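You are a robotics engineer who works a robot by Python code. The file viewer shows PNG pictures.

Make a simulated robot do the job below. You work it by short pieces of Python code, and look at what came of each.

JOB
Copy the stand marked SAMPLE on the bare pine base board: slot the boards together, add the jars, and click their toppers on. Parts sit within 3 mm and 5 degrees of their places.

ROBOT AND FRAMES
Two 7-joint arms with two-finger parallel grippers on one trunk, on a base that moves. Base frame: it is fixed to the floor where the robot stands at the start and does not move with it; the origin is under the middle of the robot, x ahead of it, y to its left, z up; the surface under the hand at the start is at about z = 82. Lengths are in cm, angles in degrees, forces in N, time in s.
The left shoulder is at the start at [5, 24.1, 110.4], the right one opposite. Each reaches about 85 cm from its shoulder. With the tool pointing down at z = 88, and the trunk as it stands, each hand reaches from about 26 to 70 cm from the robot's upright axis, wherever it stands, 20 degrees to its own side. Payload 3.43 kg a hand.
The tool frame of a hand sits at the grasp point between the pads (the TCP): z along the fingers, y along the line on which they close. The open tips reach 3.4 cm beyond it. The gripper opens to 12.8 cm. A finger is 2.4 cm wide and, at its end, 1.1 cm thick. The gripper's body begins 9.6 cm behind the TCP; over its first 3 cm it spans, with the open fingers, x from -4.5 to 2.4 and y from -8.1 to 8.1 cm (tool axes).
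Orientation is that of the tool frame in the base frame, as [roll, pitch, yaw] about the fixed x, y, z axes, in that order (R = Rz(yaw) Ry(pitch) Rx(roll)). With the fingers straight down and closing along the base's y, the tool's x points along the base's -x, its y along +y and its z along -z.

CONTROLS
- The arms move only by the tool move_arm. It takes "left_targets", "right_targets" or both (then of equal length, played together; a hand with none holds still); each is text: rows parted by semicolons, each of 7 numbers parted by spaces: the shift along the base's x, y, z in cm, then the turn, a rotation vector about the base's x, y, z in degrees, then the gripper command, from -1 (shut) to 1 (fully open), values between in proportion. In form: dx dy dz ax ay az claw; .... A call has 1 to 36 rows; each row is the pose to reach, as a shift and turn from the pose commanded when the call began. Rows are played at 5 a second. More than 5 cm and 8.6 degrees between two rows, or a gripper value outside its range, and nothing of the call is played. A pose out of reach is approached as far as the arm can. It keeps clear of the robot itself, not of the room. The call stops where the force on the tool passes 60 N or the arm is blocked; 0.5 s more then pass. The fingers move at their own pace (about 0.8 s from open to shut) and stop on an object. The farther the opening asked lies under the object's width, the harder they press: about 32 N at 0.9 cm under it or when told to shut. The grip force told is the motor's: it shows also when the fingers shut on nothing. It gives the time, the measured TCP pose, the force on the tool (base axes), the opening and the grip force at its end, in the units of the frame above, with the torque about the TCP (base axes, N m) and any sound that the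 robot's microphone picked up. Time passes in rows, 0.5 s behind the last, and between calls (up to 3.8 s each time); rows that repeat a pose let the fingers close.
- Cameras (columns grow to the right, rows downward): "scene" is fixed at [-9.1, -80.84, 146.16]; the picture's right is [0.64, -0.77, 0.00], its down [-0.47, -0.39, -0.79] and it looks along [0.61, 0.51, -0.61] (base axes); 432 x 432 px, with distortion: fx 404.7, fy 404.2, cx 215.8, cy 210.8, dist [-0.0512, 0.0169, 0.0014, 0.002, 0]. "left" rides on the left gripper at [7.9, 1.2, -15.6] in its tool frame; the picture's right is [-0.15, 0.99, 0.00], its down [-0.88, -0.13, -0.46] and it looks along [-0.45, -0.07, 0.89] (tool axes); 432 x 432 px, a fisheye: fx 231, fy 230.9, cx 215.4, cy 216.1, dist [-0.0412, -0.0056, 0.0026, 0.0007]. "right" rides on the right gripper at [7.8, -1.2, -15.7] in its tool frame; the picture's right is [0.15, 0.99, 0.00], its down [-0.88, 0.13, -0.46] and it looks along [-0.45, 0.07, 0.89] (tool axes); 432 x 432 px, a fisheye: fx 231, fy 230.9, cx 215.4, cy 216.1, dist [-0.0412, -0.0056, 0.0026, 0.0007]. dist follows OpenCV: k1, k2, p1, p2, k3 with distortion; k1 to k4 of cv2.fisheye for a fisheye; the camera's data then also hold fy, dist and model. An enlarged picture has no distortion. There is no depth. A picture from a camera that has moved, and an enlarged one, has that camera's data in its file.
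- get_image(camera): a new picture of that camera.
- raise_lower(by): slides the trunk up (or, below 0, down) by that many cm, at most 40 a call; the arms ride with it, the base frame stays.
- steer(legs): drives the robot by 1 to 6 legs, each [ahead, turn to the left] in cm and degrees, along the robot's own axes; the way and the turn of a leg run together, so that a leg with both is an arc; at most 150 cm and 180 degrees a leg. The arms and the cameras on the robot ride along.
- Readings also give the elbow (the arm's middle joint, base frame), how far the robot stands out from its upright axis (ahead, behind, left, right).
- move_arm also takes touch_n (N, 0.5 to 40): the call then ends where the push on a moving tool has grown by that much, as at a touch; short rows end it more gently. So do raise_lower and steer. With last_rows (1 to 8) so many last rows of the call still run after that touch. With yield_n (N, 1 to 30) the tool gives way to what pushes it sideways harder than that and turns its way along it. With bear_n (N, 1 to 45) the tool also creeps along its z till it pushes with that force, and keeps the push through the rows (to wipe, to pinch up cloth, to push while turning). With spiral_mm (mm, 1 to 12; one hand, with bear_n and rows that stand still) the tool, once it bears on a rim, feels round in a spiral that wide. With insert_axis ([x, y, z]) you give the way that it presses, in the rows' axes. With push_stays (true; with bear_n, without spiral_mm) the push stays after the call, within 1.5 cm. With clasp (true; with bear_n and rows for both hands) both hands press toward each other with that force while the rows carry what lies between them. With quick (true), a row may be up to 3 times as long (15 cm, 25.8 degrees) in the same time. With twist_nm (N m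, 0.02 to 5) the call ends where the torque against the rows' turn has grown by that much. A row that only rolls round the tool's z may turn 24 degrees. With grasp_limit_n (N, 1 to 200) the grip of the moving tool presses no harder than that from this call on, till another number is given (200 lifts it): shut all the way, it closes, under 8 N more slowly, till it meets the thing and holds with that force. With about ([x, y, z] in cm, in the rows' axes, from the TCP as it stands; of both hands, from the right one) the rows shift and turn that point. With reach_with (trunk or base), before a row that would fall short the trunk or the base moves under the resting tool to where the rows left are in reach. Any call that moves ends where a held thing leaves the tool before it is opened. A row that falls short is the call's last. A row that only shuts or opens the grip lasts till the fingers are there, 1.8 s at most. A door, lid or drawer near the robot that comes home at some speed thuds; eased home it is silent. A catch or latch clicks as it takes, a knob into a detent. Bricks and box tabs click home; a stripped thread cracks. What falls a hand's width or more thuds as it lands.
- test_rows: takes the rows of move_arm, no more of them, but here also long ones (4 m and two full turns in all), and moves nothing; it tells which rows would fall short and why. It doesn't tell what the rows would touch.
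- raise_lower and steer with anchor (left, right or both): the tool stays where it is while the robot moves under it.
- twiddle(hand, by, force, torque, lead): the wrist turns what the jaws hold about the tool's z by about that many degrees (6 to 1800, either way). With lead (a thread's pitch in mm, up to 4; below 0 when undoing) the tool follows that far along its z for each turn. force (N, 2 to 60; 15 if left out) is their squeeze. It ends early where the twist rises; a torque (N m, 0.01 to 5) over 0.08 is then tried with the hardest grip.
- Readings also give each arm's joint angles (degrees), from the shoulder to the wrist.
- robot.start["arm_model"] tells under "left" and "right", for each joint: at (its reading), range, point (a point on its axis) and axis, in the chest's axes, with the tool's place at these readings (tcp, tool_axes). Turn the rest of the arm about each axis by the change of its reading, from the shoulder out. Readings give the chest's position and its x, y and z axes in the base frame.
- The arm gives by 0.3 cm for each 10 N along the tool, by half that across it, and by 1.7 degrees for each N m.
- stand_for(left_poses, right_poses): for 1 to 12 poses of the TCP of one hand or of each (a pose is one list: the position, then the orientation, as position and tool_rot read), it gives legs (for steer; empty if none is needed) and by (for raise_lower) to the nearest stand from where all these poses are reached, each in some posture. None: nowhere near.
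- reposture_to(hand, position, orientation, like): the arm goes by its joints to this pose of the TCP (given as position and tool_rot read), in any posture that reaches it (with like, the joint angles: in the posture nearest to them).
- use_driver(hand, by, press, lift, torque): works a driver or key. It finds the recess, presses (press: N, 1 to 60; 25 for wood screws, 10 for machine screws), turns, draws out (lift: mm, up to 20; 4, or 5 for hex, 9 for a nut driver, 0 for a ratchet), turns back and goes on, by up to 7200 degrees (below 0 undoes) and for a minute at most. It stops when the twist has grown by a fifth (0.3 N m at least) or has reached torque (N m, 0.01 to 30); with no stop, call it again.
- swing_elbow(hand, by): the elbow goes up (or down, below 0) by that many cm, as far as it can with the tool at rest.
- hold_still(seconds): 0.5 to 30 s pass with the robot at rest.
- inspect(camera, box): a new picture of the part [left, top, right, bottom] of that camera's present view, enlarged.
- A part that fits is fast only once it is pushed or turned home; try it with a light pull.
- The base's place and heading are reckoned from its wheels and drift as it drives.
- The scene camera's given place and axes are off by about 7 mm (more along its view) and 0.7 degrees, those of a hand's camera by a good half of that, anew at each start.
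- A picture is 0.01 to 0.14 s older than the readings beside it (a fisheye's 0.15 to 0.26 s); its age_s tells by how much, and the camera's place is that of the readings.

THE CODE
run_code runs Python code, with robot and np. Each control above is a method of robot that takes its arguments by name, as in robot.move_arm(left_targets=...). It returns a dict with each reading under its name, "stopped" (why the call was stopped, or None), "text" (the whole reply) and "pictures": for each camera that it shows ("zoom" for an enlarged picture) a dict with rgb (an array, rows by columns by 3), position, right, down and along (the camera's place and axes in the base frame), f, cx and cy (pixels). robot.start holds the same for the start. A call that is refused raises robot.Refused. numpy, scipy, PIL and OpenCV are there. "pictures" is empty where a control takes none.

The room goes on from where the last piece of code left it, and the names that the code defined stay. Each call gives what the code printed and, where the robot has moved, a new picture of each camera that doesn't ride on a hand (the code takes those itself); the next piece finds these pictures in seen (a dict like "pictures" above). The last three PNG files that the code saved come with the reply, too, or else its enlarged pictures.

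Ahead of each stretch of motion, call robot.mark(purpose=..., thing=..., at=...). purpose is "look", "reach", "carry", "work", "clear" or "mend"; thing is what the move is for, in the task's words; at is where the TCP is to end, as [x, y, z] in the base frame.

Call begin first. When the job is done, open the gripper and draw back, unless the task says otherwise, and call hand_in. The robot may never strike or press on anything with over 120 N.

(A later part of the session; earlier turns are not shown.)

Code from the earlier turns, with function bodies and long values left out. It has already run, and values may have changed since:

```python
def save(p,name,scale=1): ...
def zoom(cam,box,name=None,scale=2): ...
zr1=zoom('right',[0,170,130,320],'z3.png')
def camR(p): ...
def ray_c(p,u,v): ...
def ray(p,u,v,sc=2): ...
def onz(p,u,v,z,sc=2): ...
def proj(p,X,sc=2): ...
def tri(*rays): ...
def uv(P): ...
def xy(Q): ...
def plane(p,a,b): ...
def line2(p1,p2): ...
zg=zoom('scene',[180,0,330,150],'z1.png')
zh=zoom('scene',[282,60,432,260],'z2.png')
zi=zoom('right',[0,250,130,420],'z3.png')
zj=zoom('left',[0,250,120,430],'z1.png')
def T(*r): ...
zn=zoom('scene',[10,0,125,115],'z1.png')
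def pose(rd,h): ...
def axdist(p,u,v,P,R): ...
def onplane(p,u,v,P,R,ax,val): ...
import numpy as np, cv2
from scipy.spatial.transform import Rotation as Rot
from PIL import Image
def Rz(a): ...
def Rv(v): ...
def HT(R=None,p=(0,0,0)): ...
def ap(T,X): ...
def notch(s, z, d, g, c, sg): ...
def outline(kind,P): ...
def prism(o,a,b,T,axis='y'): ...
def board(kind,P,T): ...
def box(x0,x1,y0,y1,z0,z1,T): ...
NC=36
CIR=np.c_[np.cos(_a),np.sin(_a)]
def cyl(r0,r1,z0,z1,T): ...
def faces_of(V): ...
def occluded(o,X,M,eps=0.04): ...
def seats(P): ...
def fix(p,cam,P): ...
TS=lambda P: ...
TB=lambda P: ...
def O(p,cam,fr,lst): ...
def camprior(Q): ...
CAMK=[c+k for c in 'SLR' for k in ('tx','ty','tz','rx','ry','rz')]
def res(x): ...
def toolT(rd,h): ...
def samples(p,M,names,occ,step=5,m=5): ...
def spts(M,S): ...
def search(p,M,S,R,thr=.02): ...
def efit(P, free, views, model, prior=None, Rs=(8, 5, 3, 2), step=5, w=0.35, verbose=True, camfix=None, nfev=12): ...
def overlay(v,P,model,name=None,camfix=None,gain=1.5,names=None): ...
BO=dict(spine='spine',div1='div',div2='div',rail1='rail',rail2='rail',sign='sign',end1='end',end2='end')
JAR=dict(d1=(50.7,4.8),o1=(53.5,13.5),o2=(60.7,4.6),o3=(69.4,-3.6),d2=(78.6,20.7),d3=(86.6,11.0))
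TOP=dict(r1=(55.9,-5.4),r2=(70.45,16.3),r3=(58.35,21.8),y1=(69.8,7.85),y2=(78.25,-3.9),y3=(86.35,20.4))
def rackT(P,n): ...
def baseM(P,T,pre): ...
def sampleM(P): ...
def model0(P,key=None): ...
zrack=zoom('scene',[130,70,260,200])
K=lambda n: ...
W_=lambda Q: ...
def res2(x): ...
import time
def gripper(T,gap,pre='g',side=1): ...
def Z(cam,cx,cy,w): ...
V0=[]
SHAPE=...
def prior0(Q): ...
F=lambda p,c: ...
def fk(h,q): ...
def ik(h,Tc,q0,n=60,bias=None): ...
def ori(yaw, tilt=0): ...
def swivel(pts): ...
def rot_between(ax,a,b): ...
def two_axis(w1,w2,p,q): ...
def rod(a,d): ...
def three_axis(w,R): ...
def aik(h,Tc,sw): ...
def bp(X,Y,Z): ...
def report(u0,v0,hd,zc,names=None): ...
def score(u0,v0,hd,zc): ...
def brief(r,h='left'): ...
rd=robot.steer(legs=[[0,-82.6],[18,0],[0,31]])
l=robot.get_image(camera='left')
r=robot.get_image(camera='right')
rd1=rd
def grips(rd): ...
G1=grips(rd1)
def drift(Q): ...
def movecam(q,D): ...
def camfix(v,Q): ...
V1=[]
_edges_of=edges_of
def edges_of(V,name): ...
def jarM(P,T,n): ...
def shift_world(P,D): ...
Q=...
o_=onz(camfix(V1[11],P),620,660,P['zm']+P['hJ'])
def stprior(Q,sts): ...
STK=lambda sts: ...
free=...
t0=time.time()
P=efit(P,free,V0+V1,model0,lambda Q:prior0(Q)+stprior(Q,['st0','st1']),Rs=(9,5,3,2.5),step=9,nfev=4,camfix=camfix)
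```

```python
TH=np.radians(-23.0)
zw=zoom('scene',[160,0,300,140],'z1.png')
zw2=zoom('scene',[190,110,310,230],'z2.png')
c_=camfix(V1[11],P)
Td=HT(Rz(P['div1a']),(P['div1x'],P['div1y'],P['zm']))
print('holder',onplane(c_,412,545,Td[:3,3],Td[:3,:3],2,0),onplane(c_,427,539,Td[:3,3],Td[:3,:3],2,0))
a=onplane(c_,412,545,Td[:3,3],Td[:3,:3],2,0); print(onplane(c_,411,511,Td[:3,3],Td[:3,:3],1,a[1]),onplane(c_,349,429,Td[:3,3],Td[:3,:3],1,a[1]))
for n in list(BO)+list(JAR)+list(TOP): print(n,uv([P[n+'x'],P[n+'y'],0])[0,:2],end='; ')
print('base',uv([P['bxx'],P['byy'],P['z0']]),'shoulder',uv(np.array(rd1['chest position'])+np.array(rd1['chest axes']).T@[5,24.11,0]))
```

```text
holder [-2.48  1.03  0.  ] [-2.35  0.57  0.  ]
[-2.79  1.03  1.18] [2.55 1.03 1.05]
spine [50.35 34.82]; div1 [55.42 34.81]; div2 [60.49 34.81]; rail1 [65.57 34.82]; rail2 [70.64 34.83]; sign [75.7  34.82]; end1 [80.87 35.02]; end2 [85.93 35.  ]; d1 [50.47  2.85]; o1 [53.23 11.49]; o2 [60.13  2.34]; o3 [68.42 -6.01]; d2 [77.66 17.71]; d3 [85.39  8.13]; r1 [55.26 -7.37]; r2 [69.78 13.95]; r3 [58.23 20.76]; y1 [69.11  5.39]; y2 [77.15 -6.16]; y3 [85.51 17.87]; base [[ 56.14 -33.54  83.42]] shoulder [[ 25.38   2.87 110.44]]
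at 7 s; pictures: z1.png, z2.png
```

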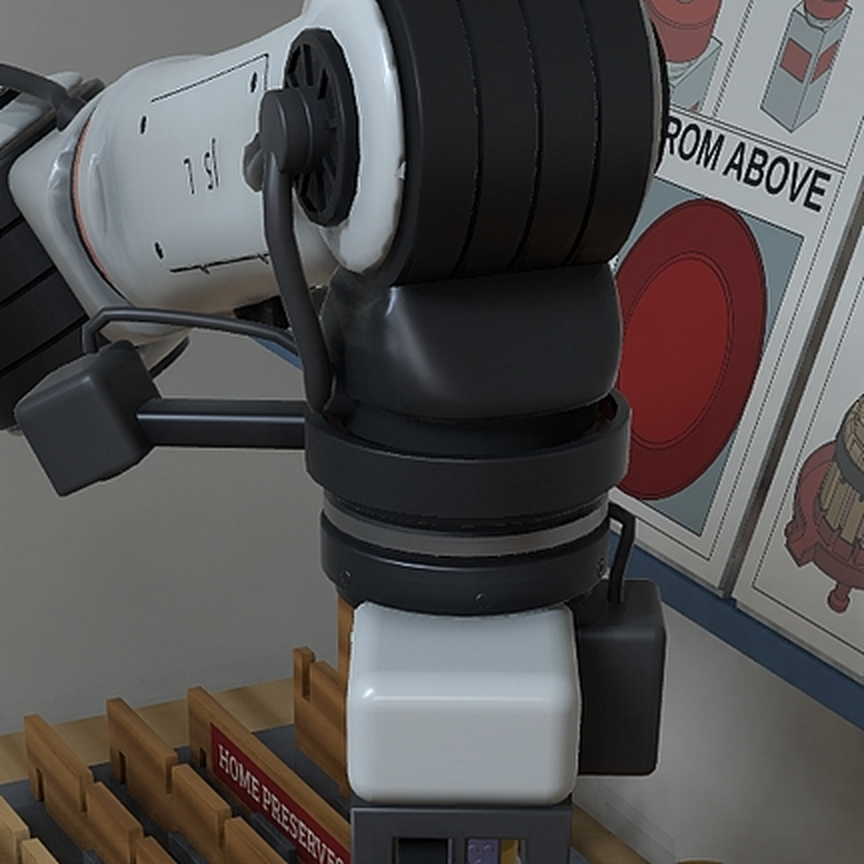

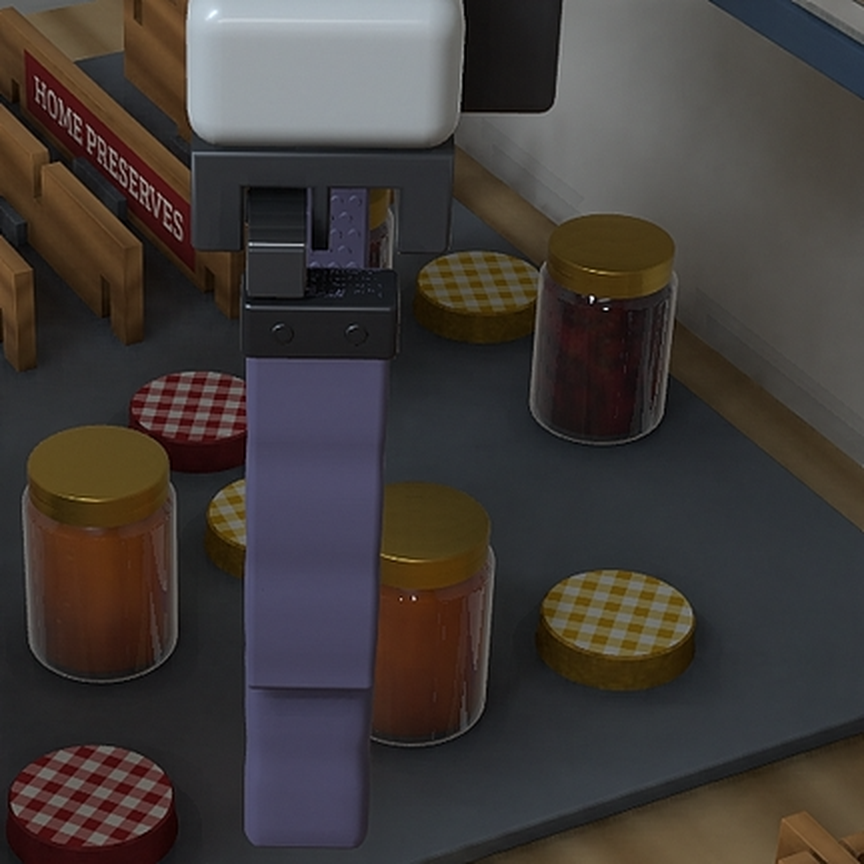

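```python
PL,RL=pose(rd1,'left')
cw=camfix(dict(p=zw,cam='S'),P); cw2=camfix(dict(p=zw2,cam='S'),P)
print('cam in tool',RL.T@(cw['position']-PL))
for q in [(305,430),(631,425),(322,540),(608,540),(335,300),(622,330),(668,100),(640,10),(262,110),(305,30)]: print(q,axdist(cw,*q,PL,RL))
print('backbox',[onplane(cw,*q,PL,RL,1,0) for q in [(662,585),(657,772),(633,515)]])
print('cambox',[onplane(cw,*q,PL,RL,1,0) for q in [(14,410),(62,497),(152,452),(133,345),(88,320)]])
print('finger outer',[onplane(cw2,*q,PL,RL,1,y) for q,y in [((245,820),-7.2),((367,820),-7.2),((305,846),-7.5),((246,690),-7.3),((374,690),-7.3),((246,365),-7.3),((389,365),-7.3),((244,310),-7.9),((398,310),-7.9)]])
print('body',[onplane(cw2,*q,PL,RL,1,-6.8) for q in [(192,152),(453,152),(192,250),(450,252),(188,60),(463,60)]])
print('j6 axis in tool',RL.T@(np.array(rd1['chest axes']).T@fk('left',rd1['left_joint angles'])[2][5]))
```

```text
cam in tool [  0.96 -52.7  -33.72]
(305, 430) (array([  4.04,  -0.24, -16.75]), np.float64(4.05))
(631, 425) (array([ -2.89,  -0.21, -16.89]), np.float64(2.9))
(322, 540) (array([  3.71,  -0.19, -14.34]), np.float64(3.72))
(608, 540) (array([ -2.55,  -0.17, -14.38]), np.float64(2.56))
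(335, 300) (array([  3.38,  -0.16, -19.4 ]), np.float64(3.38))
(622, 330) (array([ -2.59,  -0.17, -18.83]), np.float64(2.59))
(668, 100) (array([ -3.21,  -0.26, -23.22]), np.float64(3.22))
(640, 10) (array([ -2.57,  -0.17, -24.79]), np.float64(2.57))
(262, 110) (array([  4.78,  -0.35, -23.05]), np.float64(4.79))
(305, 30) (array([  3.91,  -0.22, -24.46]), np.float64(3.92))
backbox [array([ -3.82,  -0.  , -13.31]), array([-4.02,  0.  , -8.82]), array([ -3.08,   0.  , -14.88])]
cambox [array([ 10.31,   0.  , -17.06]), array([  9.42,   0.  , -15.19]), array([  7.38,   0.  , -16.18]), array([  7.66,   0.  , -18.43]), array([  8.58,   0.  , -18.93])]
finger outer [array([ 1.83, -7.2 ,  3.46]), array([-0.64, -7.2 ,  3.4 ]), array([ 0.61, -7.5 ,  3.87]), array([ 1.83, -7.3 ,  0.1 ]), array([-0.67, -7.3 ,  0.05]), array([ 1.87, -7.3 , -7.2 ]), array([-0.71, -7.3 , -7.24]), array([ 1.9 , -7.9 , -8.66]), array([-0.8, -7.9, -8.7])]
body [array([  2.84,  -6.8 , -11.14]), array([ -1.68,  -6.8 , -11.2 ]), array([ 2.85, -6.8 , -9.24]), array([-1.72, -6.8 , -9.26]), array([  2.89,  -6.8 , -12.85]), array([ -1.76,  -6.8 , -12.9 ])]
j6 axis in tool [-0.92  0.39  0.  ]
at 7 s; pictures: none, as the robot has not moved
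```

```python
ga=Z('left',85,275,80); gb=Z('left',355,255,80); gc=Z('left',215,205,180)
for n,p in zip(('z1.png','z2.png','z3.png'),(ga,gb,gc)):
    Image.fromarray(np.clip(np.array(Image.fromarray(p['rgb']).resize((864,864),Image.LANCZOS))*1.8,0,255).astype(np.uint8)).save(n)
```

```text
at 7 s; pictures: z1.png, z2.png, z3.png
```

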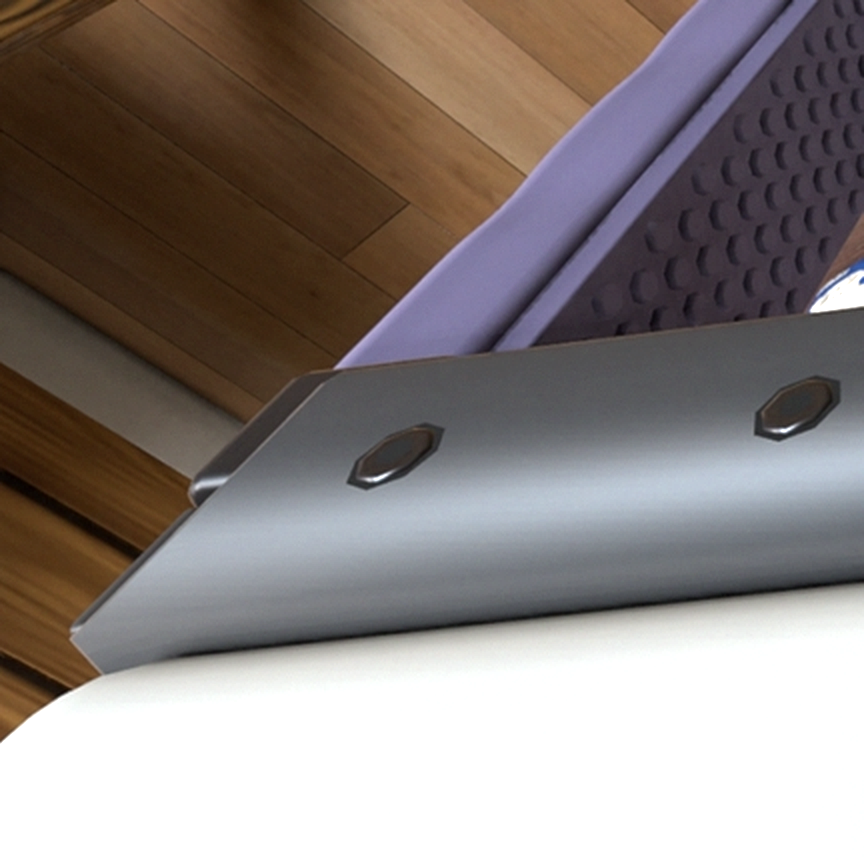

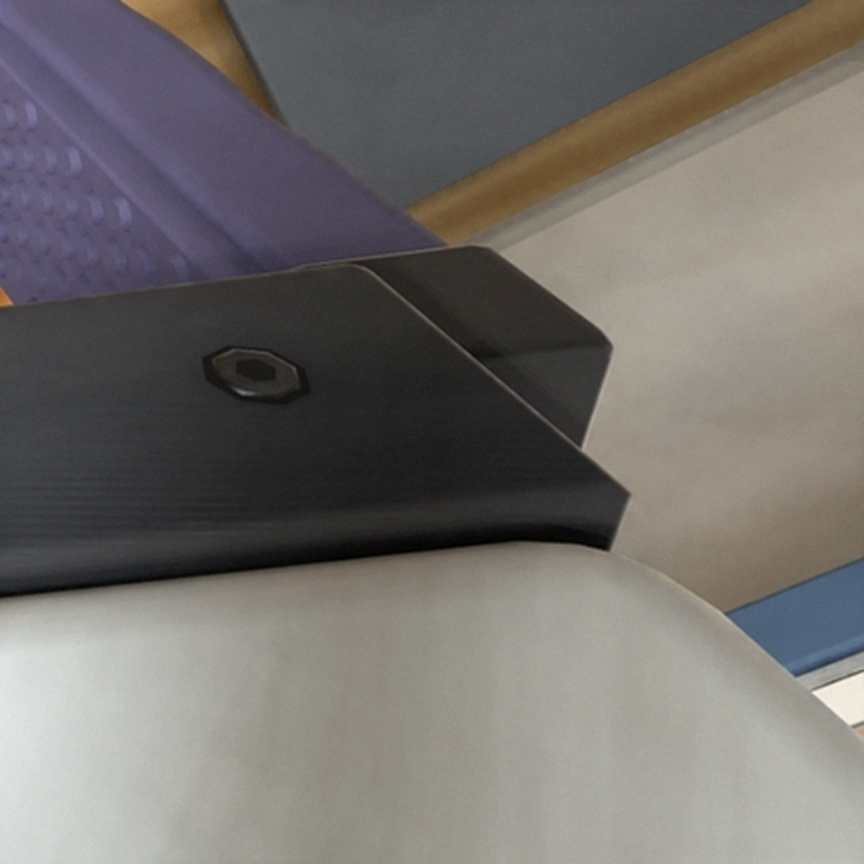

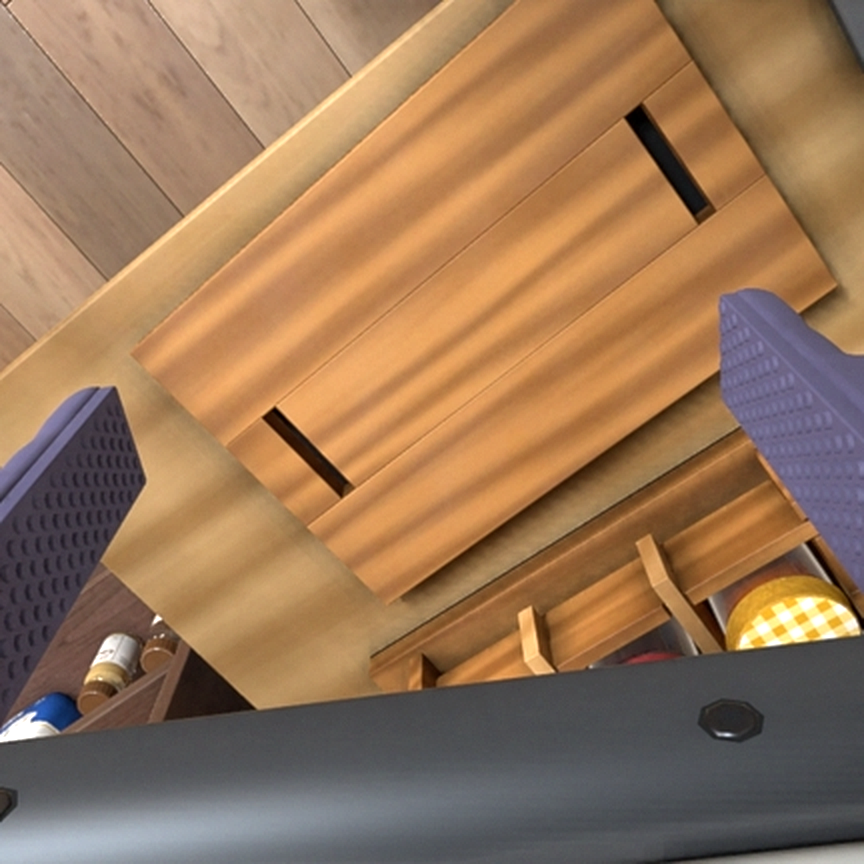

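```python
P.update(xb=2.28,yb=6.8,zb=-9.5,zt=-11.4,xp=1.1,zp=3.4)
PO=[]
def addpts(p,cam,T,lst,old=False,st=None,sig=2.):
    for e,px in lst: PO.append((dict(p=p,cam=cam,old=old,st=st),T,old,compile(e,'','eval'),np.array(px,float),e,sig))
TL0,TR0,TL1=toolT(robot.start,'left'),toolT(robot.start,'right'),toolT(rd1,'left')
addpts(zw2,'S',TL1,[('xb,-yb,zt',(192,152)),('-xb,-yb,zt',(453,152)),('xb,-yb,zb',(192,250)),('-xb,-yb,zb',(450,252))],sig=4)
addpts(zn,'S',TL0,[('xb,-yb,zt',(548,320)),('xb,-yb,zb',(553,391)),('-xb,-yb,zt',(667,292)),('-xb,-yb,zb',(678,358)),('xb,yb,zt',(304,257)),('xb,yb,zb',(324,343))],old=True,sig=4)
addpts(zrack,'S',TR0,[('xb,-yb,zt',(179,409)),('xb,-yb,zb',(183,490)),('-xb,-yb,zt',(313,351)),('-xb,-yb,zb',(316,424))],old=True,sig=4)
addpts(ga,'L',TL1,[('xb,-yb,zb',(333,372)),('xb,-yb,zt',(71,638))],sig=4)
addpts(gb,'L',TL1,[('xb,yb,zb',(366,264)),('xb,yb,zt',(630,493))],sig=4)
addpts(gc,'L',TL1,[('xp,-6.4,zp',(114,387)),('-xp,-6.4,zp',(146,483)),('xp,6.4,zp',(720,296)),('-xp,6.4,zp',(721,396))],sig=3)
def ptres(Q):
    r=[]
    for v,T_,old,e,px,_,sig in PO:
        X=ap(T_,eval(e,{},Q))
        if old: X=ap(drift(Q),X)
        r+=list((proj(camfix(v,Q),X)[0]-px)/sig)
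    return r+[(Q['zp']-3.4)/.1]
GK='xb yb zb zt xp zp'.split()
free=free+GK
t0=time.time(); P=efit(P,free,V0+V1,model0,lambda Q:prior0(Q)+stprior(Q,['st0','st1'])+ptres(Q),Rs=(3,2.5),step=12,nfev=4,camfix=camfix); print(time.time()-t0)
print(np.array(ptres(P)))
```

```text
views: [(419, 0.23), (317, 0.29), (388, 0.24), (300, 0.25), (377, 0.23), (111, 0.15), (137, 0.35), (132, 0.15), (111, 0.11), (364, 0.27), (404, 0.2), (232, 0.19), (219, 0.18), (337, 0.26), (133, 0.22), (62, 0.17), (108, 0.3), (106, 0.19), (285, 0.35), (504, 0.33), (116, 0.26), (90, 0.23), (163, 0.31), (35, 0.37), (85, 0.2), (90, 0.2), (76, 0.15), (115, 0.24), (115, 0.28), (279, 0.15), (527, 0.2), (445, 0.15), (274, 0.13), (551, 0.18), (72, 0.67), (396, 0.2), (466, 0.24), (360, 0.3)]
sx=58.898(0.08) sy=-65.388(0.08) sa=-23.330(0.10) bxx=39.141(0.05) byy=-53.232(0.05) ba=-20.350(0.10) z0=83.158(0.13) zm=82.439(0.13) Dx=0.471(0.08) Dy=0.310(0.10) Da=0.690(0.08) rJ=2.824(0.01) t=0.888(0.01) g=0.976(0.03) c=0.145(0.03) c2=0.177(0.05) gB=0.957(0.02) bx=9.558(0.02) by=14.085(0.03) hb=1.754(0.02) yE=11.016(0.02) wE=9.021(0.03) hE=6.031(0.03) wU=2.931(0.02) hU=15.080(0.04) xR=7.333(0.02) lR=13.069(0.03) hR=4.779(0.02) zR=1.262(0.03) yD=3.672(0.01) lD=9.031(0.03) hD=4.180(0.04) zD=1.889(0.04) lG=13.071(0.03) hG=4.497(0.02) zG=11.633(0.03) xs=3.005(0.03) dE=2.478(0.06) wT=2.965(0.26) hT=1.422(0.15) dU=1.960(0.11) dGb=1.501(0.14) dRb=2.288(0.09) dRt=2.146(0.11) dDb=2.015(0.09) dDt=2.072(0.26) dSb=1.782(0.12) lS=10.078(0.09) hS=3.775(0.05) zS=2.294(0.06) hJ=7.945(0.03) rL=2.565(0.01) hL=1.101(0.02) rT0=2.996(0.01) rT1=2.796(0.01) hTo=1.429(0.02) zTo=6.969(0.02) jX=3.672(0.01) jY=7.345(0.02) Stx=0.736(0.11) Sty=0.431(0.11) Stz=-0.293(0.20) Srx=0.161(0.03) Sry=-0.236(0.06) Srz=0.221(0.05) Ltx=0.550(0.02) Lty=0.509(0.05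) Ltz=0.049(0.10) Lrx=0.073(0.07) Lry=-0.158(0.06) Lrz=0.557(0.07) Rtx=-0.264(0.08) Rty=0.041(0.12) Rtz=-0.333(0.10) Rrx=-0.056(0.13) Rry=-0.445(0.07) Rrz=0.227(0.07) spinex=61.127(0.14) spiney=12.605(0.15) spinea=66.696(0.15) div1x=65.831(0.14) div1y=10.558(0.13) div1a=66.684(0.18) div2x=70.556(0.15) div2y=8.558(0.15) div2a=66.722(0.16) rail1x=75.292(0.15) rail1y=6.551(0.14) rail1a=66.671(0.13) rail2x=80.003(0.15) rail2y=4.527(0.14) rail2a=66.670(0.12) signx=84.699(0.16) signy=2.486(0.14) signa=66.673(0.14) end1x=89.548(0.30) end1y=0.569(0.25) end1a=66.740(0.16) end2x=94.246(0.32) end2y=-1.478(0.25) end2a=66.699(0.23) d1x=48.433(0.08) d1y=-17.142(0.07) o1x=54.452(0.09) o1y=-10.223(0.09) o2x=57.211(0.09) o2y=-21.483(0.07) o3x=61.559(0.08) o3y=-32.569(0.07) d2x=79.663(0.13) d2y=-14.207(0.11) d3x=83.012(0.14) d3y=-26.211(0.10) r1x=48.796(0.07) r1y=-28.562(0.06) r2x=70.828(0.12) r2y=-14.554(0.10) r3x=62.816(0.11) r3y=-3.610(0.10) y1x=66.777(0.10) y1y=-22.246(0.08) y2x=69.618(0.10) y2y=-36.201(0.08) y3x=87.024(0.15) y3y=-17.206(0.12) st0tx=0.025(0.04) st0ty=0.014(0.04) st0tz=-0.024(0.04) st0rx=-0.045(0.05) st0ry=-0.050(0.05) st0rz=0.009(0.05) st1tx=-0.009(0.04) st1ty=-0.045(0.03) st1tz=-0.018(0.03) st1rx=0.106(0.05) st1ry=0.019(0.05) st1rz=0.012(0.06) xb=2.265(0.03) yb=6.435(0.03) zb=-9.326(0.10) zt=-11.218(0.10) xp=1.143(0.03) zp=3.483(0.09)
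31.998021364212036
[ 0.35  0.12 -0.63  0.67  0.51 -0.41 -1.14 -0.31 -1.31  0.68  0.75 -0.47  0.32 -0.04  0.37 -0.35 -0.16 -0.4  -1.36 -6.26 -0.5   2.46  0.38  0.16 -0.32  0.97
  0.15  0.21  0.14 -0.09 -0.24 -0.1  -1.42 -0.71  0.57  0.27  1.3   0.74  0.91  0.08 -0.19  0.76  0.26  1.67  0.83]
at 7 s; pictures: none, as the robot has not moved
```

```python
PO=[o for o in PO if not (o[0]['p'] is zn and o[5]=='xb,yb,zb')]
def prior1(Q): return prior0(Q)+[(Q['by']-14)/.015]
P=efit(P,free,V0+V1,model0,lambda Q:prior1(Q)+stprior(Q,['st0','st1'])+ptres(Q),Rs=(2.5,),step=12,nfev=4,camfix=camfix,verbose=False)
TH=np.radians(P['rail2a']-90); print(np.degrees(TH))
print({k:round(float(P[k]),2) for k in CAMK+GK+['z0','zm','Dx','Dy','Da']})
for n in list(BO)+list(JAR)+list(TOP): print(n,uv([P[n+'x'],P[n+'y'],0])[0,:2],end='; ')
print('base',uv([P['bxx'],P['byy'],P['z0']]))
C_=lambda p,c,old=True:camfix(dict(p=p,cam=c,old=old),P)
X,d=line2(plane(C_(zh,'S'),(0,95),(864,648)),plane(C_(zr1,'R'),(0,657),(280,730))); print('ledge low edge',uv(X),uv(d))
X,d=line2(plane(C_(zh,'S'),(0,95),(864,648)),plane(C_(zj,'L'),(0,185),(412,238))); print('ledge low edge',uv(X),uv(d))
print('sheet bottom',T(ray(C_(zh,'S'),683,458),ray(C_(zi,'R'),252,283)))
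print('washer',T(ray(C_(zh,'S'),384,104),ray(C_(zi,'R'),578,546),ray(C_(zj,'L'),199,408)))
print('above',T(ray(C_(zg,'S'),675,158),ray(C_(zj,'L'),372,638)))
lib5=r'''
def TT(): return HT(Rz(np.degrees(TH)))
def sd_box(X,T,lo,hi):
    q=ap(np.linalg.inv(T),X); c=(np.array(lo)+hi)/2; h=(np.array(hi)-lo)/2; d=abs(q-c)-h
    return np.linalg.norm(np.maximum(d,0),axis=1)+np.minimum(d.max(1),0)
def sd_cyl(X,T,r,z0,z1):
    q=ap(np.linalg.inv(T),X); d=np.c_[np.hypot(q[:,0],q[:,1])-r,abs(q[:,2]-(z0+z1)/2)-(z1-z0)/2]
    return np.linalg.norm(np.maximum(d,0),axis=1)+np.minimum(d.max(1),0)
def bdims(k,P): return dict(rail=(P['lR'],P['hR']),div=(P['lD'],P['hD']),spine=(P['lS'],P['hS']),sign=(P['lG'],P['hG']))[k]
def bboxes(k,P):
    t=P['t']/2
    if k=='end': return [((-P['wE'],-t,0),(P['wE'],t,P['hE'])),((-P['wU'],-t,-P['hT']),(P['wU'],t,P['hU']))]
    L,h=bdims(k,P); return [((-L,-t,0),(L,t,h))]
def env(P,skip=()):
    E={}; U=TT()
    E['table']=lambda X:sd_box(X,U,(44,-58,0),(96,60,P['z0']-P['hb']))
    E['mat']=lambda X:sd_box(X,U,(46.5,-14,80),(92,52,P['zm']))
    E['ledge']=lambda X:sd_box(X,U,(LEDGE,-52,106.8),(96,50,109.5))
    E['sheets']=lambda X:sd_box(X,U@HT(Rv([0,17,0]),(LEDGE+.1,0,109.3)),(0,-52,0),(3,50,50))
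    E['wall']=lambda X:sd_box(X,U,(94,-80,0),(100,80,200))
    E['post']=lambda X:sd_box(X,U,(88,42,80),(96,50,107))
    E['lwall']=lambda X:sd_box(X,U,(-50,62,0),(100,80,200))
    E['handle']=lambda X:sd_box(X,U,(18,56,92),(40,66,108))
    E['sample']=lambda X:np.minimum(sd_box(X,TS(P),(-9.5,-14,-2),(9.5,14,8.5)),np.minimum(sd_box(X,TS(P),(-3,-13,0),(3,13,16)),sd_box(X,TS(P),(-.5,-7,0),(1,7,20.5))))
    E['base']=lambda X:sd_box(X,TB(P),(-9.5,-14,-2),(9.5,14,0))
    for n,k in BO.items():
        T_=TB(P)@seats(P)[WHERE[n]][1] if n in WHERE else rackT(P,n)
        E[n]=lambda X,T_=T_,k=k:np.min([sd_box(X,T_,a,b) for a,b in bboxes(k,P)],0)
        E['h_'+n]=lambda X,T_=HT(Rz(P[n+'a']),(P[n+'x'],P[n+'y'],P['zm'])):np.minimum(sd_box(X,T_,(-2.6,.55,0),(2.6,1.07,1.2)),sd_box(X,T_,(-2.6,-1.07,0),(2.6,-.55,1.2)))
    for n in JAR:
        T_=cellT(P,WHERE[n]) if n in WHERE else HT(None,(P[n+'x'],P[n+'y'],P['zm']))
        E[n]=lambda X,T_=T_:np.minimum(sd_cyl(X,T_,P['rJ'],0,P['hJ']-1.5),sd_cyl(X,T_,P['rL'],0,P['hJ']))
    for n in TOP:
        T_=cellT(P,WHERE[n])@HT(None,(0,0,P['zTo'])) if n in WHERE else HT(None,(P[n+'x'],P[n+'y'],P['zm']))
        E[n]=lambda X,T_=T_:sd_cyl(X,T_,P['rT0'],0,P['hTo'])
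    return {k:v for k,v in E.items() if k not in skip}
def cellT(P,c): return TB(P)@HT(None,(c[0]*P['jX'],c[1]*P['jY'],0))
def boxpts(lo,hi,s=.6):
    ax=[np.linspace(a,b,max(2,int(np.ceil((b-a)/s))+1)) for a,b in zip(lo,hi)]; G=np.stack(np.meshgrid(*ax,indexing='ij'),-1).reshape(-1,3)
    return G[((abs(G-lo)<1e-9)|(abs(G-hi)<1e-9)).any(1)]
def handpts(gap):
    F=[]
    for s in (1,-1):
        a,b=sorted((s*gap/2,s*(gap/2+1.1))); F.append(boxpts((-1.22,a,-.5),(1.22,b,3.42),.4))
        a,b=sorted((s*gap/2,s*(gap/2+1.45))); F.append(boxpts((-1.32,a,-9.5),(1.32,b,-.5),.7))
    cam=ap(HT(Rv([0,-27,0]),(8.8,1.3,-17.2)),boxpts((-1.5,-1.6,-1.6),(1.5,1.6,1.6),1.))
    ring=np.concatenate([np.c_[CIR[::2]*r,np.full(NC//2,z)] for r,z in [(3.2,-14.5),(3.5,-16),(3.5,-17.5),(3.2,-19),(3.3,-20.5)]])
    return dict(fingers=np.concatenate(F),body=np.r_[boxpts((-2.35,-6.6,-14.2),(2.35,6.6,-9.3),1.2),boxpts((-4.5,-2.2,-14.5),(-2.3,2.2,-9.3),1.),ring],camera=cam)
def heldpts(kind,P):
    if kind=='jar': return np.concatenate([np.c_[CIR*P['rJ'],np.full(NC,z)] for z in np.linspace(0,P['hJ']-1.5,6)]+[np.c_[CIR*P['rL'],np.full(NC,P['hJ'])]])
    if kind=='top': return np.r_[np.c_[CIR*P['rT0'],np.zeros(NC)],np.c_[CIR*P['rT1'],np.full(NC,P['hTo'])]]
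    return np.concatenate([boxpts(a,b,.9) for a,b in bboxes(kind,P)])
def chestT(rd): 
    R=np.array(rd['chest axes']).T; u,s,vt=np.linalg.svd(R); return HT(u@vt,rd['chest position'])
def clear(Ts,gaps,held=None,skip=(),qs=None,C=None,lim=3.,quiet=False):
    E=env(P,skip); best={}
    for i,(T_,g) in enumerate(zip(Ts,np.broadcast_to(gaps,len(Ts)))):
        S={k:(ap(T_,v),0) for k,v in handpts(g).items()}; S['wrist']=(ap(T_,[[0,0,-23.6]]),5.)
        if held: S['held']=(ap(T_@held[1],heldpts(held[0],P)),0)
        if qs is not None and qs[i] is not None:
            p=ap(C,fk('left',qs[i])[1]); f=np.linspace(0,1,9)[:,None]
            S['forearm']=(p[3]*(1-f)+p[5]*f,np.linspace(6.5,5,9)); S['upper']=(p[1]*(1-f)+p[3]*f,6.5)
        for a,(X,r) in S.items():
            for b,fn in E.items():
                d=float((fn(X)-r).min())
                if d<best.get((a,b),(lim,))[0]: best[a,b]=(d,i)
    out=sorted((round(d,2),a,b,i) for (a,b),(d,i) in best.items())
    if not quiet: print('clearance:',out[:10])
    return out
def W(u,v,z): return xy([u,v,z])[0]
def OR(yaw,tilt=0): return ori(yaw+np.degrees(TH),tilt)
def eul(R): return [float(a) for a in Rot.from_matrix(R).as_euler('xyz',degrees=True)]
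def fl(a): return [round(float(b),2) for b in a]
'''
open('lib5.py','w').write(lib5); exec(lib5)
WHERE={}; LEDGE=79.2
CH=chestT(rd1)
e1=uv([P['end1x'],P['end1y'],0])[0]
Tpre=HT(OR(0,60),W(e1[0]-.7-10,e1[1],96.5))
q0=np.array(rd1['left_joint angles'])
for sw in (50,65,80,95):
    for q,m,E_ in aik('left',np.linalg.inv(CH)@Tpre,sw):
        print(sw,q.round(),round(m),uv(ap(CH,E_)))
```

```text
-23.298240186007604
{'Stx': 0.68, 'Sty': 0.3, 'Stz': 0.12, 'Srx': 0.15, 'Sry': -0.26, 'Srz': 0.18, 'Ltx': 0.55, 'Lty': 0.53, 'Ltz': 0.09, 'Lrx': 0.1, 'Lry': -0.16, 'Lrz': 0.54, 'Rtx': -0.25, 'Rty': 0.09, 'Rtz': -0.3, 'Rrx': -0.08, 'Rry': -0.38, 'Rrz': 0.18, 'xb': 2.26, 'yb': 6.41, 'zb': -9.34, 'zt': -11.21, 'xp': 1.14, 'zp': 3.48, 'z0': 83.33, 'zm': 82.57, 'Dx': 0.45, 'Dy': 0.16, 'Da': 0.67}
spine [51.15 35.49]; div1 [56.26 35.47]; div2 [61.36 35.49]; rail1 [66.48 35.52]; rail2 [71.59 35.53]; sign [76.68 35.51]; end1 [81.88 35.7 ]; end2 [86.99 35.68]; d1 [51.26  3.28]; o1 [54.04 11.99]; o2 [61.    2.77]; o3 [69.35 -5.65]; d2 [78.66 18.27]; d3 [86.46  8.62]; r1 [56.1  -7.02]; r2 [70.72 14.47]; r3 [59.08 21.33]; y1 [70.05  5.85]; y2 [78.15 -5.79]; y3 [86.58 18.43]; base [[ 56.98 -33.39  83.33]]
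ledge low edge [[ 80.17 -20.2  107.13]] [[-0.01  1.    0.  ]]
ledge low edge [[ 81.02  19.89 106.51]] [[ 0.01  1.   -0.01]]
sheet bottom (array([[ 80.39, -38.2 , 109.89]]), [0.04, 0.04])
washer (array([[ 82.56, -15.04, 116.61]]), [0.13, 0.13, 0.11])
above (array([[ 85.12,   1.93, 123.93]]), [0.05, 0.05])
50 [  45.  131.  -84.  102. -131.   -6. -117.] 16 [[ 25.37  31.07 123.75]]
50 [ 45. 131. -84. 102.  49.   6.  63.] 16 [[ 25.37  31.07 123.75]]
65 [ 63. 130. -88. 102. 115.  -9. -12.] 17 [[ 22.72  32.8  118.81]]
65 [ 63. 130. -88. 102. -65.   9. 168.] 4 [[ 22.72  32.8  118.81]]
80 [ 81. 130. -92. 102.  94. -20.  -0.] 17 [[ 21.15  33.66 113.22]]
95 [ 99. 131. -96. 102.  85. -32.  -0.] 16 [[ 20.76  33.58 107.37]]
at 7 s; pictures: none, as the robot has not moved
```

```python
LEDGE=80.0
qt=[q for q,m,E_ in aik('left',np.linalg.inv(CH)@Tpre,78) if q[4]>0][0]; print(qt)
qs=[q0+(qt-q0)*f for f in np.linspace(0,1,21)]
Ts=[CH@fk('left',q)[0] for q in qs]
print(np.array([np.r_[uv(T_[:3,3])[0],uv(T_[:3,2])[0]] for T_ in Ts])[::2])
clear(Ts,12.8,qs=qs,C=CH,lim=8);
```

```text
[ 78.65 129.82 -91.28 102.15  95.68 -18.72  -0.68]
[[ 50.71 -31.9  111.94  -0.     0.    -1.  ]
 [ 49.65 -31.89 111.98  -0.35  -0.25  -0.9 ]
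 [ 50.45 -31.64 114.95  -0.56  -0.53  -0.64]
 [ 54.49 -30.06 119.38  -0.57  -0.77  -0.28]
 [ 61.75 -25.99 123.2   -0.36  -0.93   0.06]
 [ 70.71 -18.69 124.56  -0.    -0.96   0.29]
 [ 78.96  -8.23 122.49   0.4   -0.84   0.36]
 [ 84.02   4.3  117.22   0.74  -0.62   0.26]
 [ 84.31  17.08 109.98   0.93  -0.36   0.04]
 [ 79.62  28.09 102.51   0.96  -0.13  -0.24]
 [ 71.18  35.69  96.49   0.87   0.    -0.5 ]]
clearance: [(-1.5, 'fingers', 'sheets', 12), (-1.35, 'fingers', 'ledge', 14), (0.54, 'body', 'sheets', 13), (0.88, 'body', 'ledge', 14), (1.38, 'camera', 'sheets', 14), (1.62, 'fingers', 'end1', 19), (1.71, 'camera', 'ledge', 14), (4.6, 'fingers', 'wall', 16), (4.85, 'fingers', 'end2', 18), (6.26, 'forearm', 'sheets', 11)]
at 7 s; pictures: none, as the robot has not moved
```

```python
out=[]
for u_,v_,z_ in [(58,15,104),(58,25,104),(62,25,102),(55,28,104),(62,32,100),(55,20,100),(58,33,101),(56,10,104)]:
  for yaw,tilt in [(0,60),(0,40),(15,50),(0,25),(-15,45)]:
    for sw in (60,78):
        Tm=HT(OR(yaw,tilt),W(u_,v_,z_))
        for q,m,E_ in aik('left',np.linalg.inv(CH)@Tm,sw):
            if q[4]<0 or q[5]>0: continue
            Ts=[CH@fk('left',q0+(q-q0)*f)[0] for f in np.linspace(0,1,15)]
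            X=uv(np.array([ap(T_,[0,0,3.4]) for T_ in Ts])); L=np.linalg.norm(np.diff(X,axis=0),axis=1).sum()+np.linalg.norm(Ts[-1][:3,3]-Tpre[:3,3])
            out.append((round(X[:,0].max(),1),round(X[:,2].min(),1),round(L),u_,v_,z_,yaw,tilt,sw,round(m),q.round().tolist()))
for o in sorted(out)[:30]: print(o)
```

```text
(np.float64(75.2), np.float64(101.4), 128, 58, 15, 104, 0, 40, 78, 3, [64.0, 141.0, -49.0, 141.0, 95.0, -56.0, 43.0])
(np.float64(77.3), np.float64(100.9), 138, 56, 10, 104, 0, 25, 60, 4, [41.0, 143.0, -29.0, 136.0, 116.0, -60.0, 44.0])
(np.float64(77.4), np.float64(100.9), 145, 56, 10, 104, 0, 25, 78, 8, [52.0, 129.0, -30.0, 136.0, 107.0, -75.0, 50.0])
(np.float64(78.8), np.float64(99.8), 114, 62, 25, 102, 15, 50, 78, 6, [68.0, 141.0, -67.0, 136.0, 67.0, -50.0, 58.0])
(np.float64(80.8), np.float64(96.9), 140, 55, 20, 100, 0, 25, 78, 5, [64.0, 142.0, -57.0, 133.0, 105.0, -65.0, 27.0])
(np.float64(80.8), np.float64(100.9), 135, 58, 15, 104, 0, 25, 60, 2, [42.0, 145.0, -39.0, 129.0, 117.0, -57.0, 31.0])
(np.float64(81.2), np.float64(100.9), 142, 58, 15, 104, 0, 25, 78, 14, [55.0, 133.0, -39.0, 129.0, 107.0, -72.0, 38.0])
(np.float64(81.3), np.float64(97.8), 115, 62, 32, 100, 15, 50, 78, 3, [72.0, 144.0, -77.0, 126.0, 72.0, -40.0, 42.0])
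(np.float64(82.7), np.float64(99.4), 126, 62, 25, 102, 0, 40, 78, 7, [65.0, 140.0, -64.0, 124.0, 98.0, -49.0, 21.0])
(np.float64(83.7), np.float64(99.6), 128, 62, 25, 102, -15, 45, 78, 4, [68.0, 143.0, -70.0, 119.0, 116.0, -42.0, -12.0])
(np.float64(85.4), np.float64(97.4), 124, 62, 32, 100, 0, 40, 60, 2, [51.0, 145.0, -72.0, 113.0, 121.0, -32.0, -5.0])
(np.float64(85.7), np.float64(100.9), 144, 58, 25, 104, 0, 25, 78, 7, [60.0, 140.0, -53.0, 118.0, 111.0, -69.0, 15.0])
(np.float64(85.9), np.float64(100.9), 148, 55, 28, 104, 0, 25, 78, 1, [62.0, 146.0, -58.0, 117.0, 115.0, -68.0, 7.0])
(np.float64(86.3), np.float64(97.4), 130, 62, 32, 100, 0, 40, 78, 6, [68.0, 141.0, -73.0, 113.0, 104.0, -46.0, 4.0])
(np.float64(87.0), np.float64(98.9), 133, 62, 25, 102, 0, 25, 60, 6, [41.0, 141.0, -53.0, 113.0, 119.0, -53.0, 11.0])
(np.float64(87.9), np.float64(97.6), 135, 62, 32, 100, -15, 45, 78, 6, [71.0, 141.0, -78.0, 107.0, 125.0, -44.0, -30.0])
(np.float64(88.0), np.float64(98.9), 140, 62, 25, 102, 0, 25, 78, 15, [57.0, 132.0, -54.0, 113.0, 106.0, -67.0, 18.0])
(np.float64(88.2), np.float64(96.8), 133, 62, 32, 100, -15, 45, 60, 3, [53.0, 144.0, -78.0, 107.0, 149.0, -34.0, -47.0])
(np.float64(89.0), np.float64(97.4), 142, 58, 33, 101, 0, 25, 60, 1, [47.0, 146.0, -66.0, 107.0, 126.0, -53.0, -8.0])
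(np.float64(89.6), np.float64(97.9), 148, 58, 33, 101, 0, 25, 78, 7, [63.0, 140.0, -65.0, 107.0, 111.0, -66.0, 0.0])
(np.float64(90.2), np.float64(96.6), 137, 62, 32, 100, 0, 25, 60, 8, [44.0, 139.0, -62.0, 104.0, 122.0, -52.0, -3.0])
(np.float64(90.8), np.float64(96.9), 143, 62, 32, 100, 0, 25, 78, 15, [61.0, 132.0, -63.0, 104.0, 108.0, -65.0, 4.0])
at 7 s; pictures: none, as the robot has not moved
```

```python
lib6=r'''
from scipy.spatial.transform import Slerp
def dense(T0,wps,blend=3.):
    Ts=[T0]+list(wps); Pp=np.array([T_[:3,3] for T_ in Ts]); Rr=Rot.from_matrix([T_[:3,:3] for T_ in Ts])
    seg=np.maximum(np.maximum(np.linalg.norm(np.diff(Pp,axis=0),axis=1),np.degrees((Rr[1:]*Rr[:-1].inv()).magnitude())*.56),1e-3)
    s=np.r_[0,np.cumsum(seg)]; n=max(20,int(s[-1]/.1)); x=np.linspace(0,s[-1],n)
    p=np.stack([np.interp(x,s,Pp[:,k]) for k in range(3)],1); q=Slerp(s,Rr)(x).as_quat()
    for i in range(1,n):
        if q[i]@q[i-1]<0: q[i]*=-1
    A=np.c_[p,q]; B=A.copy(); bl=np.broadcast_to(blend,max(len(wps)-1,1))
    for j in range(1,len(s)-1):
        b=min(bl[j-1],seg[j-1]/2,seg[j]/2)
        i0,i1,i2=[int(round(np.interp(a,x,np.arange(n)))) for a in (s[j]-b,s[j],s[j]+b)]
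        if i2-i0>2:
            f=np.linspace(0,1,i2-i0+1)[:,None]; B[i0:i2+1]=(1-f)**2*A[i0]+2*f*(1-f)*A[i1]+f*f*A[i2]
    return x,B,s
def plan(T0,wps,v=4.2,v0=1.2,v1=.8,acc=1.2,blend=3.):
    x,B,s=dense(T0,wps,blend); L=x[-1]
    vv=np.minimum(v,np.minimum(np.sqrt(v0**2+2*acc*x),np.sqrt(v1**2+2*acc*(L-x))))
    tt=np.r_[0,np.cumsum(np.diff(x)/((vv[1:]+vv[:-1])/2))]; n=max(1,int(np.ceil(tt[-1]))); xs=np.interp(np.arange(1,n+1)/n*tt[-1],tt,x)
    Q=np.stack([np.interp(xs,x,B[:,k]) for k in range(7)],1)
    return [HT(Rot.from_quat(a[3:]).as_matrix(),a[:3]) for a in Q],np.interp(xs,s,np.arange(len(s)))
def rows(T0,Ts,gaps):
    return '; '.join('%.3f %.3f %.3f %.3f %.3f %.3f %.3f'%(*(T_[:3,3]-T0[:3,3]),*np.degrees(Rot.from_matrix(T_[:3,:3]@T0[:3,:3].T).as_rotvec()),np.clip(g/6.4-1,-1,1)) for T_,g in zip(Ts,np.broadcast_to(gaps,len(Ts))))
def cur(): return toolT(RD,'left')
def run(Ts,gaps,**kw):
    global RD,CH
    RD=robot.move_arm(left_targets=rows(cur(),Ts,gaps),**kw); CH=chestT(RD); brief(RD); LOG.append(RD if not RD['pictures'] else {k:v for k,v in RD.items() if k!='pictures'})
    E=np.linalg.inv(Ts[-1])@cur(); print('   off aim (tool axes): ',E[:3,3],np.degrees(Rot.from_matrix(E[:3,:3]).as_rotvec()))
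    return RD
def test(Ts,gaps=6.4):
    r=robot.test_rows(left_targets=rows(cur(),Ts,gaps)); print(r['text']); return r
def track(Ts,q,sw=None):
    out=[]; q=np.array(q,float); Ci=np.linalg.inv(CH)
    for T_ in Ts:
        s0=swivel(fk('left',q)[1]) if sw is None else sw
        c=[(np.abs(a-q).sum()+max(0,12-m)*4,a) for s in s0+np.array([-10,-5,0,5,10]) for a,m,_ in aik('left',Ci@T_,s)]
        if c: q=min(c,key=lambda a:a[0])[1]; out.append(q)
        else: out.append(None)
    return out
'''
open('lib6.py','w').write(lib6); exec(lib6)
RD=rd1; LOG=[]
Ts,ph=plan(cur(),[HT(OR(-8,22),W(60,2,108)),Tpre],blend=12)
print(len(Ts)); test(Ts)
qq=track(Ts,q0); print(np.array([q if q is not None else np.zeros(7) for q in qq]).round())
clear(Ts,10,qs=qq,C=CH,lim=8);
```

```text
20
left hand would fall short: row 19, 20 (row 19: joint 7 at its end (1 is at the shoulder); short by 0.5 cm and 0.0 degrees; another posture of the arm reaches the last pose; with reach_with the robot looks for a place from which the rows are in reach)
[[ 122.   20.  -88.   82.  -62.  105. -112.]
 [ 123.   25.  -89.   89.  -62.  104. -110.]
 [ 126.   32.  -92.   96.  -63.  103. -109.]
 [ 129.   40.  -95.  103.  -64.  101. -109.]
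 [ 129.   48.  -93.  109.  -67.  103. -108.]
 [ 129.   55.  -92.  114.  -70.  105. -108.]
 [ 129.   63.  -91.  118.  -73.  107. -110.]
 [ 130.   71.  -91.  121.  -76.  108. -113.]
 [ 132.   79.  -93.  124.  -81.  108. -118.]
 [ 141.   86. -101.  126.  -86.  108. -124.]
 [ 126.   95.  -87.  127.  -91.  106. -130.]
 [ 133.  103.  -94.  128.  -97.  104. -138.]
 [ 138.  110.  -98.  128. -104.  101. -146.]
 [ 141.  118. -100.  126. -110.   98. -155.]
 [ 138.  124.  -98.  123. -112.   89. -162.]
 [ 136.  128.  -98.  119. -114.   81. -169.]
 [ 123.  131.  -96.  114. -110.   65. -172.]
 [ 124.  132.  -98.  109.   71.  -58.    2.]
 [ 125.  133. -100.  105.   73.  -53.   -3.]
 [ 126.  133. -101.  102.   74.  -51.   -6.]]
clearance: [(6.59, 'fingers', 'rail2', 19), (7.0, 'fingers', 'end1', 19), (7.22, 'fingers', 'sign', 19)]
at 7 s; pictures: scene
```

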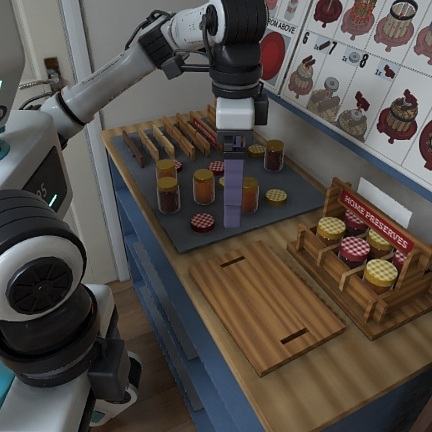

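```python
for (u_,v_,z_,yaw,tilt) in [(66,33,103,12,62),(67,33,103,10,70),(66,30,104,8,66),(68,35,101,14,60),(68,34,103,6,72)]:
    Tm=HT(OR(yaw,tilt),W(u_,v_,z_))
    Ts,ph=plan(cur(),[HT(OR(-4,28),W(59,0,108.5)),Tm],blend=12)
    print((u_,v_,z_,yaw,tilt),len(Ts)); test(Ts)
    for sw in (60,78,92):
        for q,m,_ in aik('left',np.linalg.inv(CH)@Tm,sw):
            if q[4]>0: continue
            qs=[q+(qt-q)*f for f in np.linspace(0,1,15)]; T2=[CH@fk('left',a)[0] for a in qs]
            X=uv(np.array([T_[:3,3] for T_ in T2]))
            print('   ',sw,q.round(),'len',np.linalg.norm(np.diff(X,axis=0),axis=1).sum().round(1),X.min(0),X.max(0),clear(T2,8.5,lim=10,quiet=True)[:2])
```

```text
(66, 33, 103, 12, 62) 19
every row is in reach
    60 [  53.  145.  -77.  122. -138.   16. -104.] len 22.6 [66.   29.82 96.49] [ 71.31  38.05 104.98] [(3.72, 'fingers', 'ledge', 10), (4.23, 'fingers', 'sheets', 9)]
    78 [  73.  141.  -79.  122. -121.   29. -131.] len 30.2 [66.   26.08 96.49] [ 72.39  36.89 107.09] [(2.91, 'fingers', 'ledge', 11), (3.22, 'fingers', 'sheets', 10)]
    92 [  88.  139.  -82.  122. -118.   40. -142.] len 37.4 [66.   23.11 96.49] [ 72.98  36.41 109.19] [(2.54, 'fingers', 'ledge', 11), (2.64, 'fingers', 'sheets', 11)]
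(67, 33, 103, 10, 70) 19
every row is in reach
    60 [ 56. 143. -83. 123.  -3. -16. 115.] len 11.1 [67.   33.   96.47] [ 71.18  37.48 102.99] [(6.41, 'fingers', 'rail2', 13), (6.82, 'fingers', 'end1', 14)]
    78 [  76.  141.  -86.  123. -143.   21. -115.] len 25.2 [67.   28.   96.49] [ 72.08  37.35 105.33] [(3.21, 'fingers', 'ledge', 11), (3.62, 'fingers', 'sheets', 10)]
    92 [  92.  141.  -89.  123. -130.   30. -136.] len 30.3 [67.   25.72 96.49] [ 72.54  36.73 107.24] [(2.86, 'fingers', 'ledge', 11), (3.28, 'fingers', 'sheets', 10)]
(66, 30, 104, 8, 66) 18
every row is in reach
    60 [  54.  146.  -77.  127. -158.   15.  -86.] len 23.0 [65.95 28.3  96.49] [ 71.19  37.91 105.06] [(3.89, 'fingers', 'ledge', 10), (4.42, 'fingers', 'sheets', 9)]
    78 [  73.  143.  -80.  127. -128.   25. -125.] len 28.5 [66.   24.86 96.49] [ 72.13  36.68 106.9 ] [(3.09, 'fingers', 'ledge', 11), (3.44, 'fingers', 'sheets', 10)]
    92 [  89.  141.  -83.  127. -122.   36. -140.] len 35.2 [66.   22.05 96.49] [ 72.72  36.27 108.91] [(2.72, 'fingers', 'ledge', 11), (2.86, 'fingers', 'sheets', 11)]
(68, 35, 101, 14, 60) 19
every row is in reach
    60 [  53.  139.  -78.  117. -135.   18. -107.] len 22.7 [67.98 30.59 96.49] [ 72.18  38.07 104.2 ] [(2.94, 'fingers', 'ledge', 10), (3.52, 'fingers', 'sheets', 9)]
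    78 [  73.  136.  -81.  117. -122.   30. -131.] len 30.4 [68.   26.88 96.49] [ 73.11  37.02 106.23] [(2.36, 'fingers', 'ledge', 11), (2.49, 'fingers', 'sheets', 10)]
    92 [  89.  135.  -85.  117. -120.   41. -142.] len 37.2 [68.   24.08 96.49] [ 73.61  36.53 108.21] [(2.07, 'fingers', 'ledge', 11), (2.22, 'fingers', 'sheets', 11)]
(68, 34, 103, 6, 72) 19
every row is in reach
    60 [ 57. 141. -86. 117. -30. -11. 139.] len 12.5 [68.   34.   96.49] [ 71.18  39.18 102.99] [(6.48, 'fingers', 'rail2', 13), (6.82, 'fingers', 'end1', 14)]
    78 [  77.  140.  -88.  117. -138.   13. -124.] len 20.4 [68.   31.17 96.49] [ 71.91  38.28 105.39] [(3.25, 'fingers', 'ledge', 10), (3.74, 'fingers', 'sheets', 9)]
    92 [  92.  140.  -91.  117. -120.   23. -149.] len 25.0 [68.   29.03 96.49] [ 72.43  37.44 107.21] [(2.94, 'fingers', 'ledge', 11), (3.25, 'fingers', 'sheets', 10)]
at 7 s; pictures: scene
```

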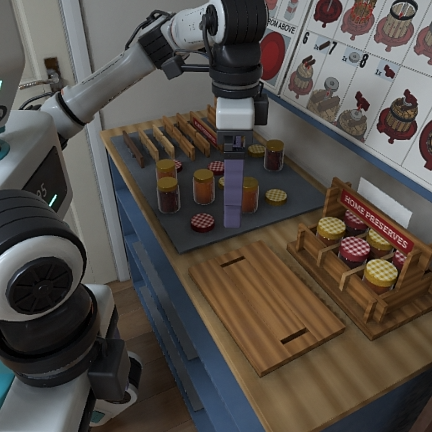

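```python
Tm=HT(OR(6,70),W(66.5,34,101))
Ts,ph=plan(cur(),[HT(OR(-4,30),W(59,0,108)),Tm],blend=12)
r_=test(Ts); clear(Ts,12.8,lim=9)
assert 'every row' in r_['text']
Tg=W(81.2,35.7,93.4)
robot.mark(purpose='reach',thing='first end board',at=fl(Tg))
run(Ts,np.linspace(12.8,8.6,len(Ts)))
print(RD['pictures'].keys(), swivel(fk('left',RD['left_joint angles'])[1]))
l=robot.get_image(camera='left'); save(l['pictures']['left'],'l.png',2)
```

```text
every row is in reach
clearance: []
t 11.1 stopped None | pos [74.3, 4.79, 101.03] uv [ 66.35  33.79 101.03] rot [179.4, 69.9, 161.8] F [0.0, 0.4, 0.0] M [0.01, -0.03, 0.02] gap 8.57 grip 0.0
   q [119.5, 144.4, -95.2, 119.4, -115.0, 42.7, -170.9] elbow [16.4  30.25 98.15] chest [2.52, -18.45, 110.42]
    ["left joints allow a turn about the tool's z of: [70.0, -350.0]"]
   off aim (tool axes):  [ 0.03 -0.2  -0.17] [0.25 0.1  0.31]
dict_keys([]) 116.71214407340807
at 11 s; pictures: scene, l.png
```

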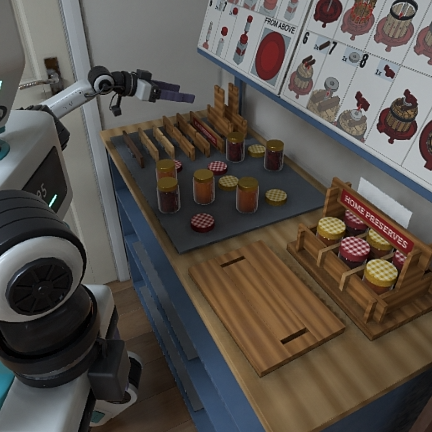

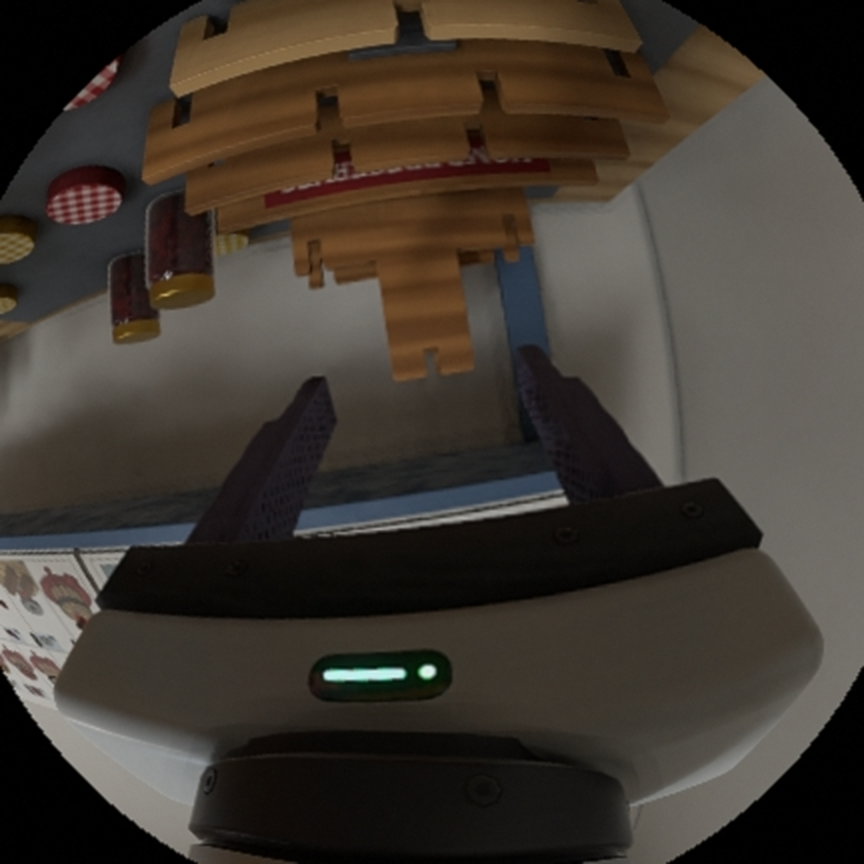

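```python
rd2=RD; G2=grips(rd2)
def newstop(name):
    for k in ('tx','ty','tz','rx','ry','rz'): P[name+k]=0.
    STS.append(name); return name
STS=['st0','st1']; st=newstop('st2')
V2=[dict(p=Z('left',*c_),cam='L',occ=G2,key='M',st=st) for c_ in [(208,145,130),(130,75,130),(270,70,130),(60,125,110)]]
led=Z('left',200,235,130)
sg=Z('scene',150,97,90)
overlay(V2[0],P,model0,'z1.png',camfix,gain=2);overlay(dict(p=led,cam='L',occ=G2),P,model0,'z2.png',camfix,gain=2);save(sg,'z3.png',2)
```

```text
at 11 s; pictures: z1.png, z2.png, z3.png
```

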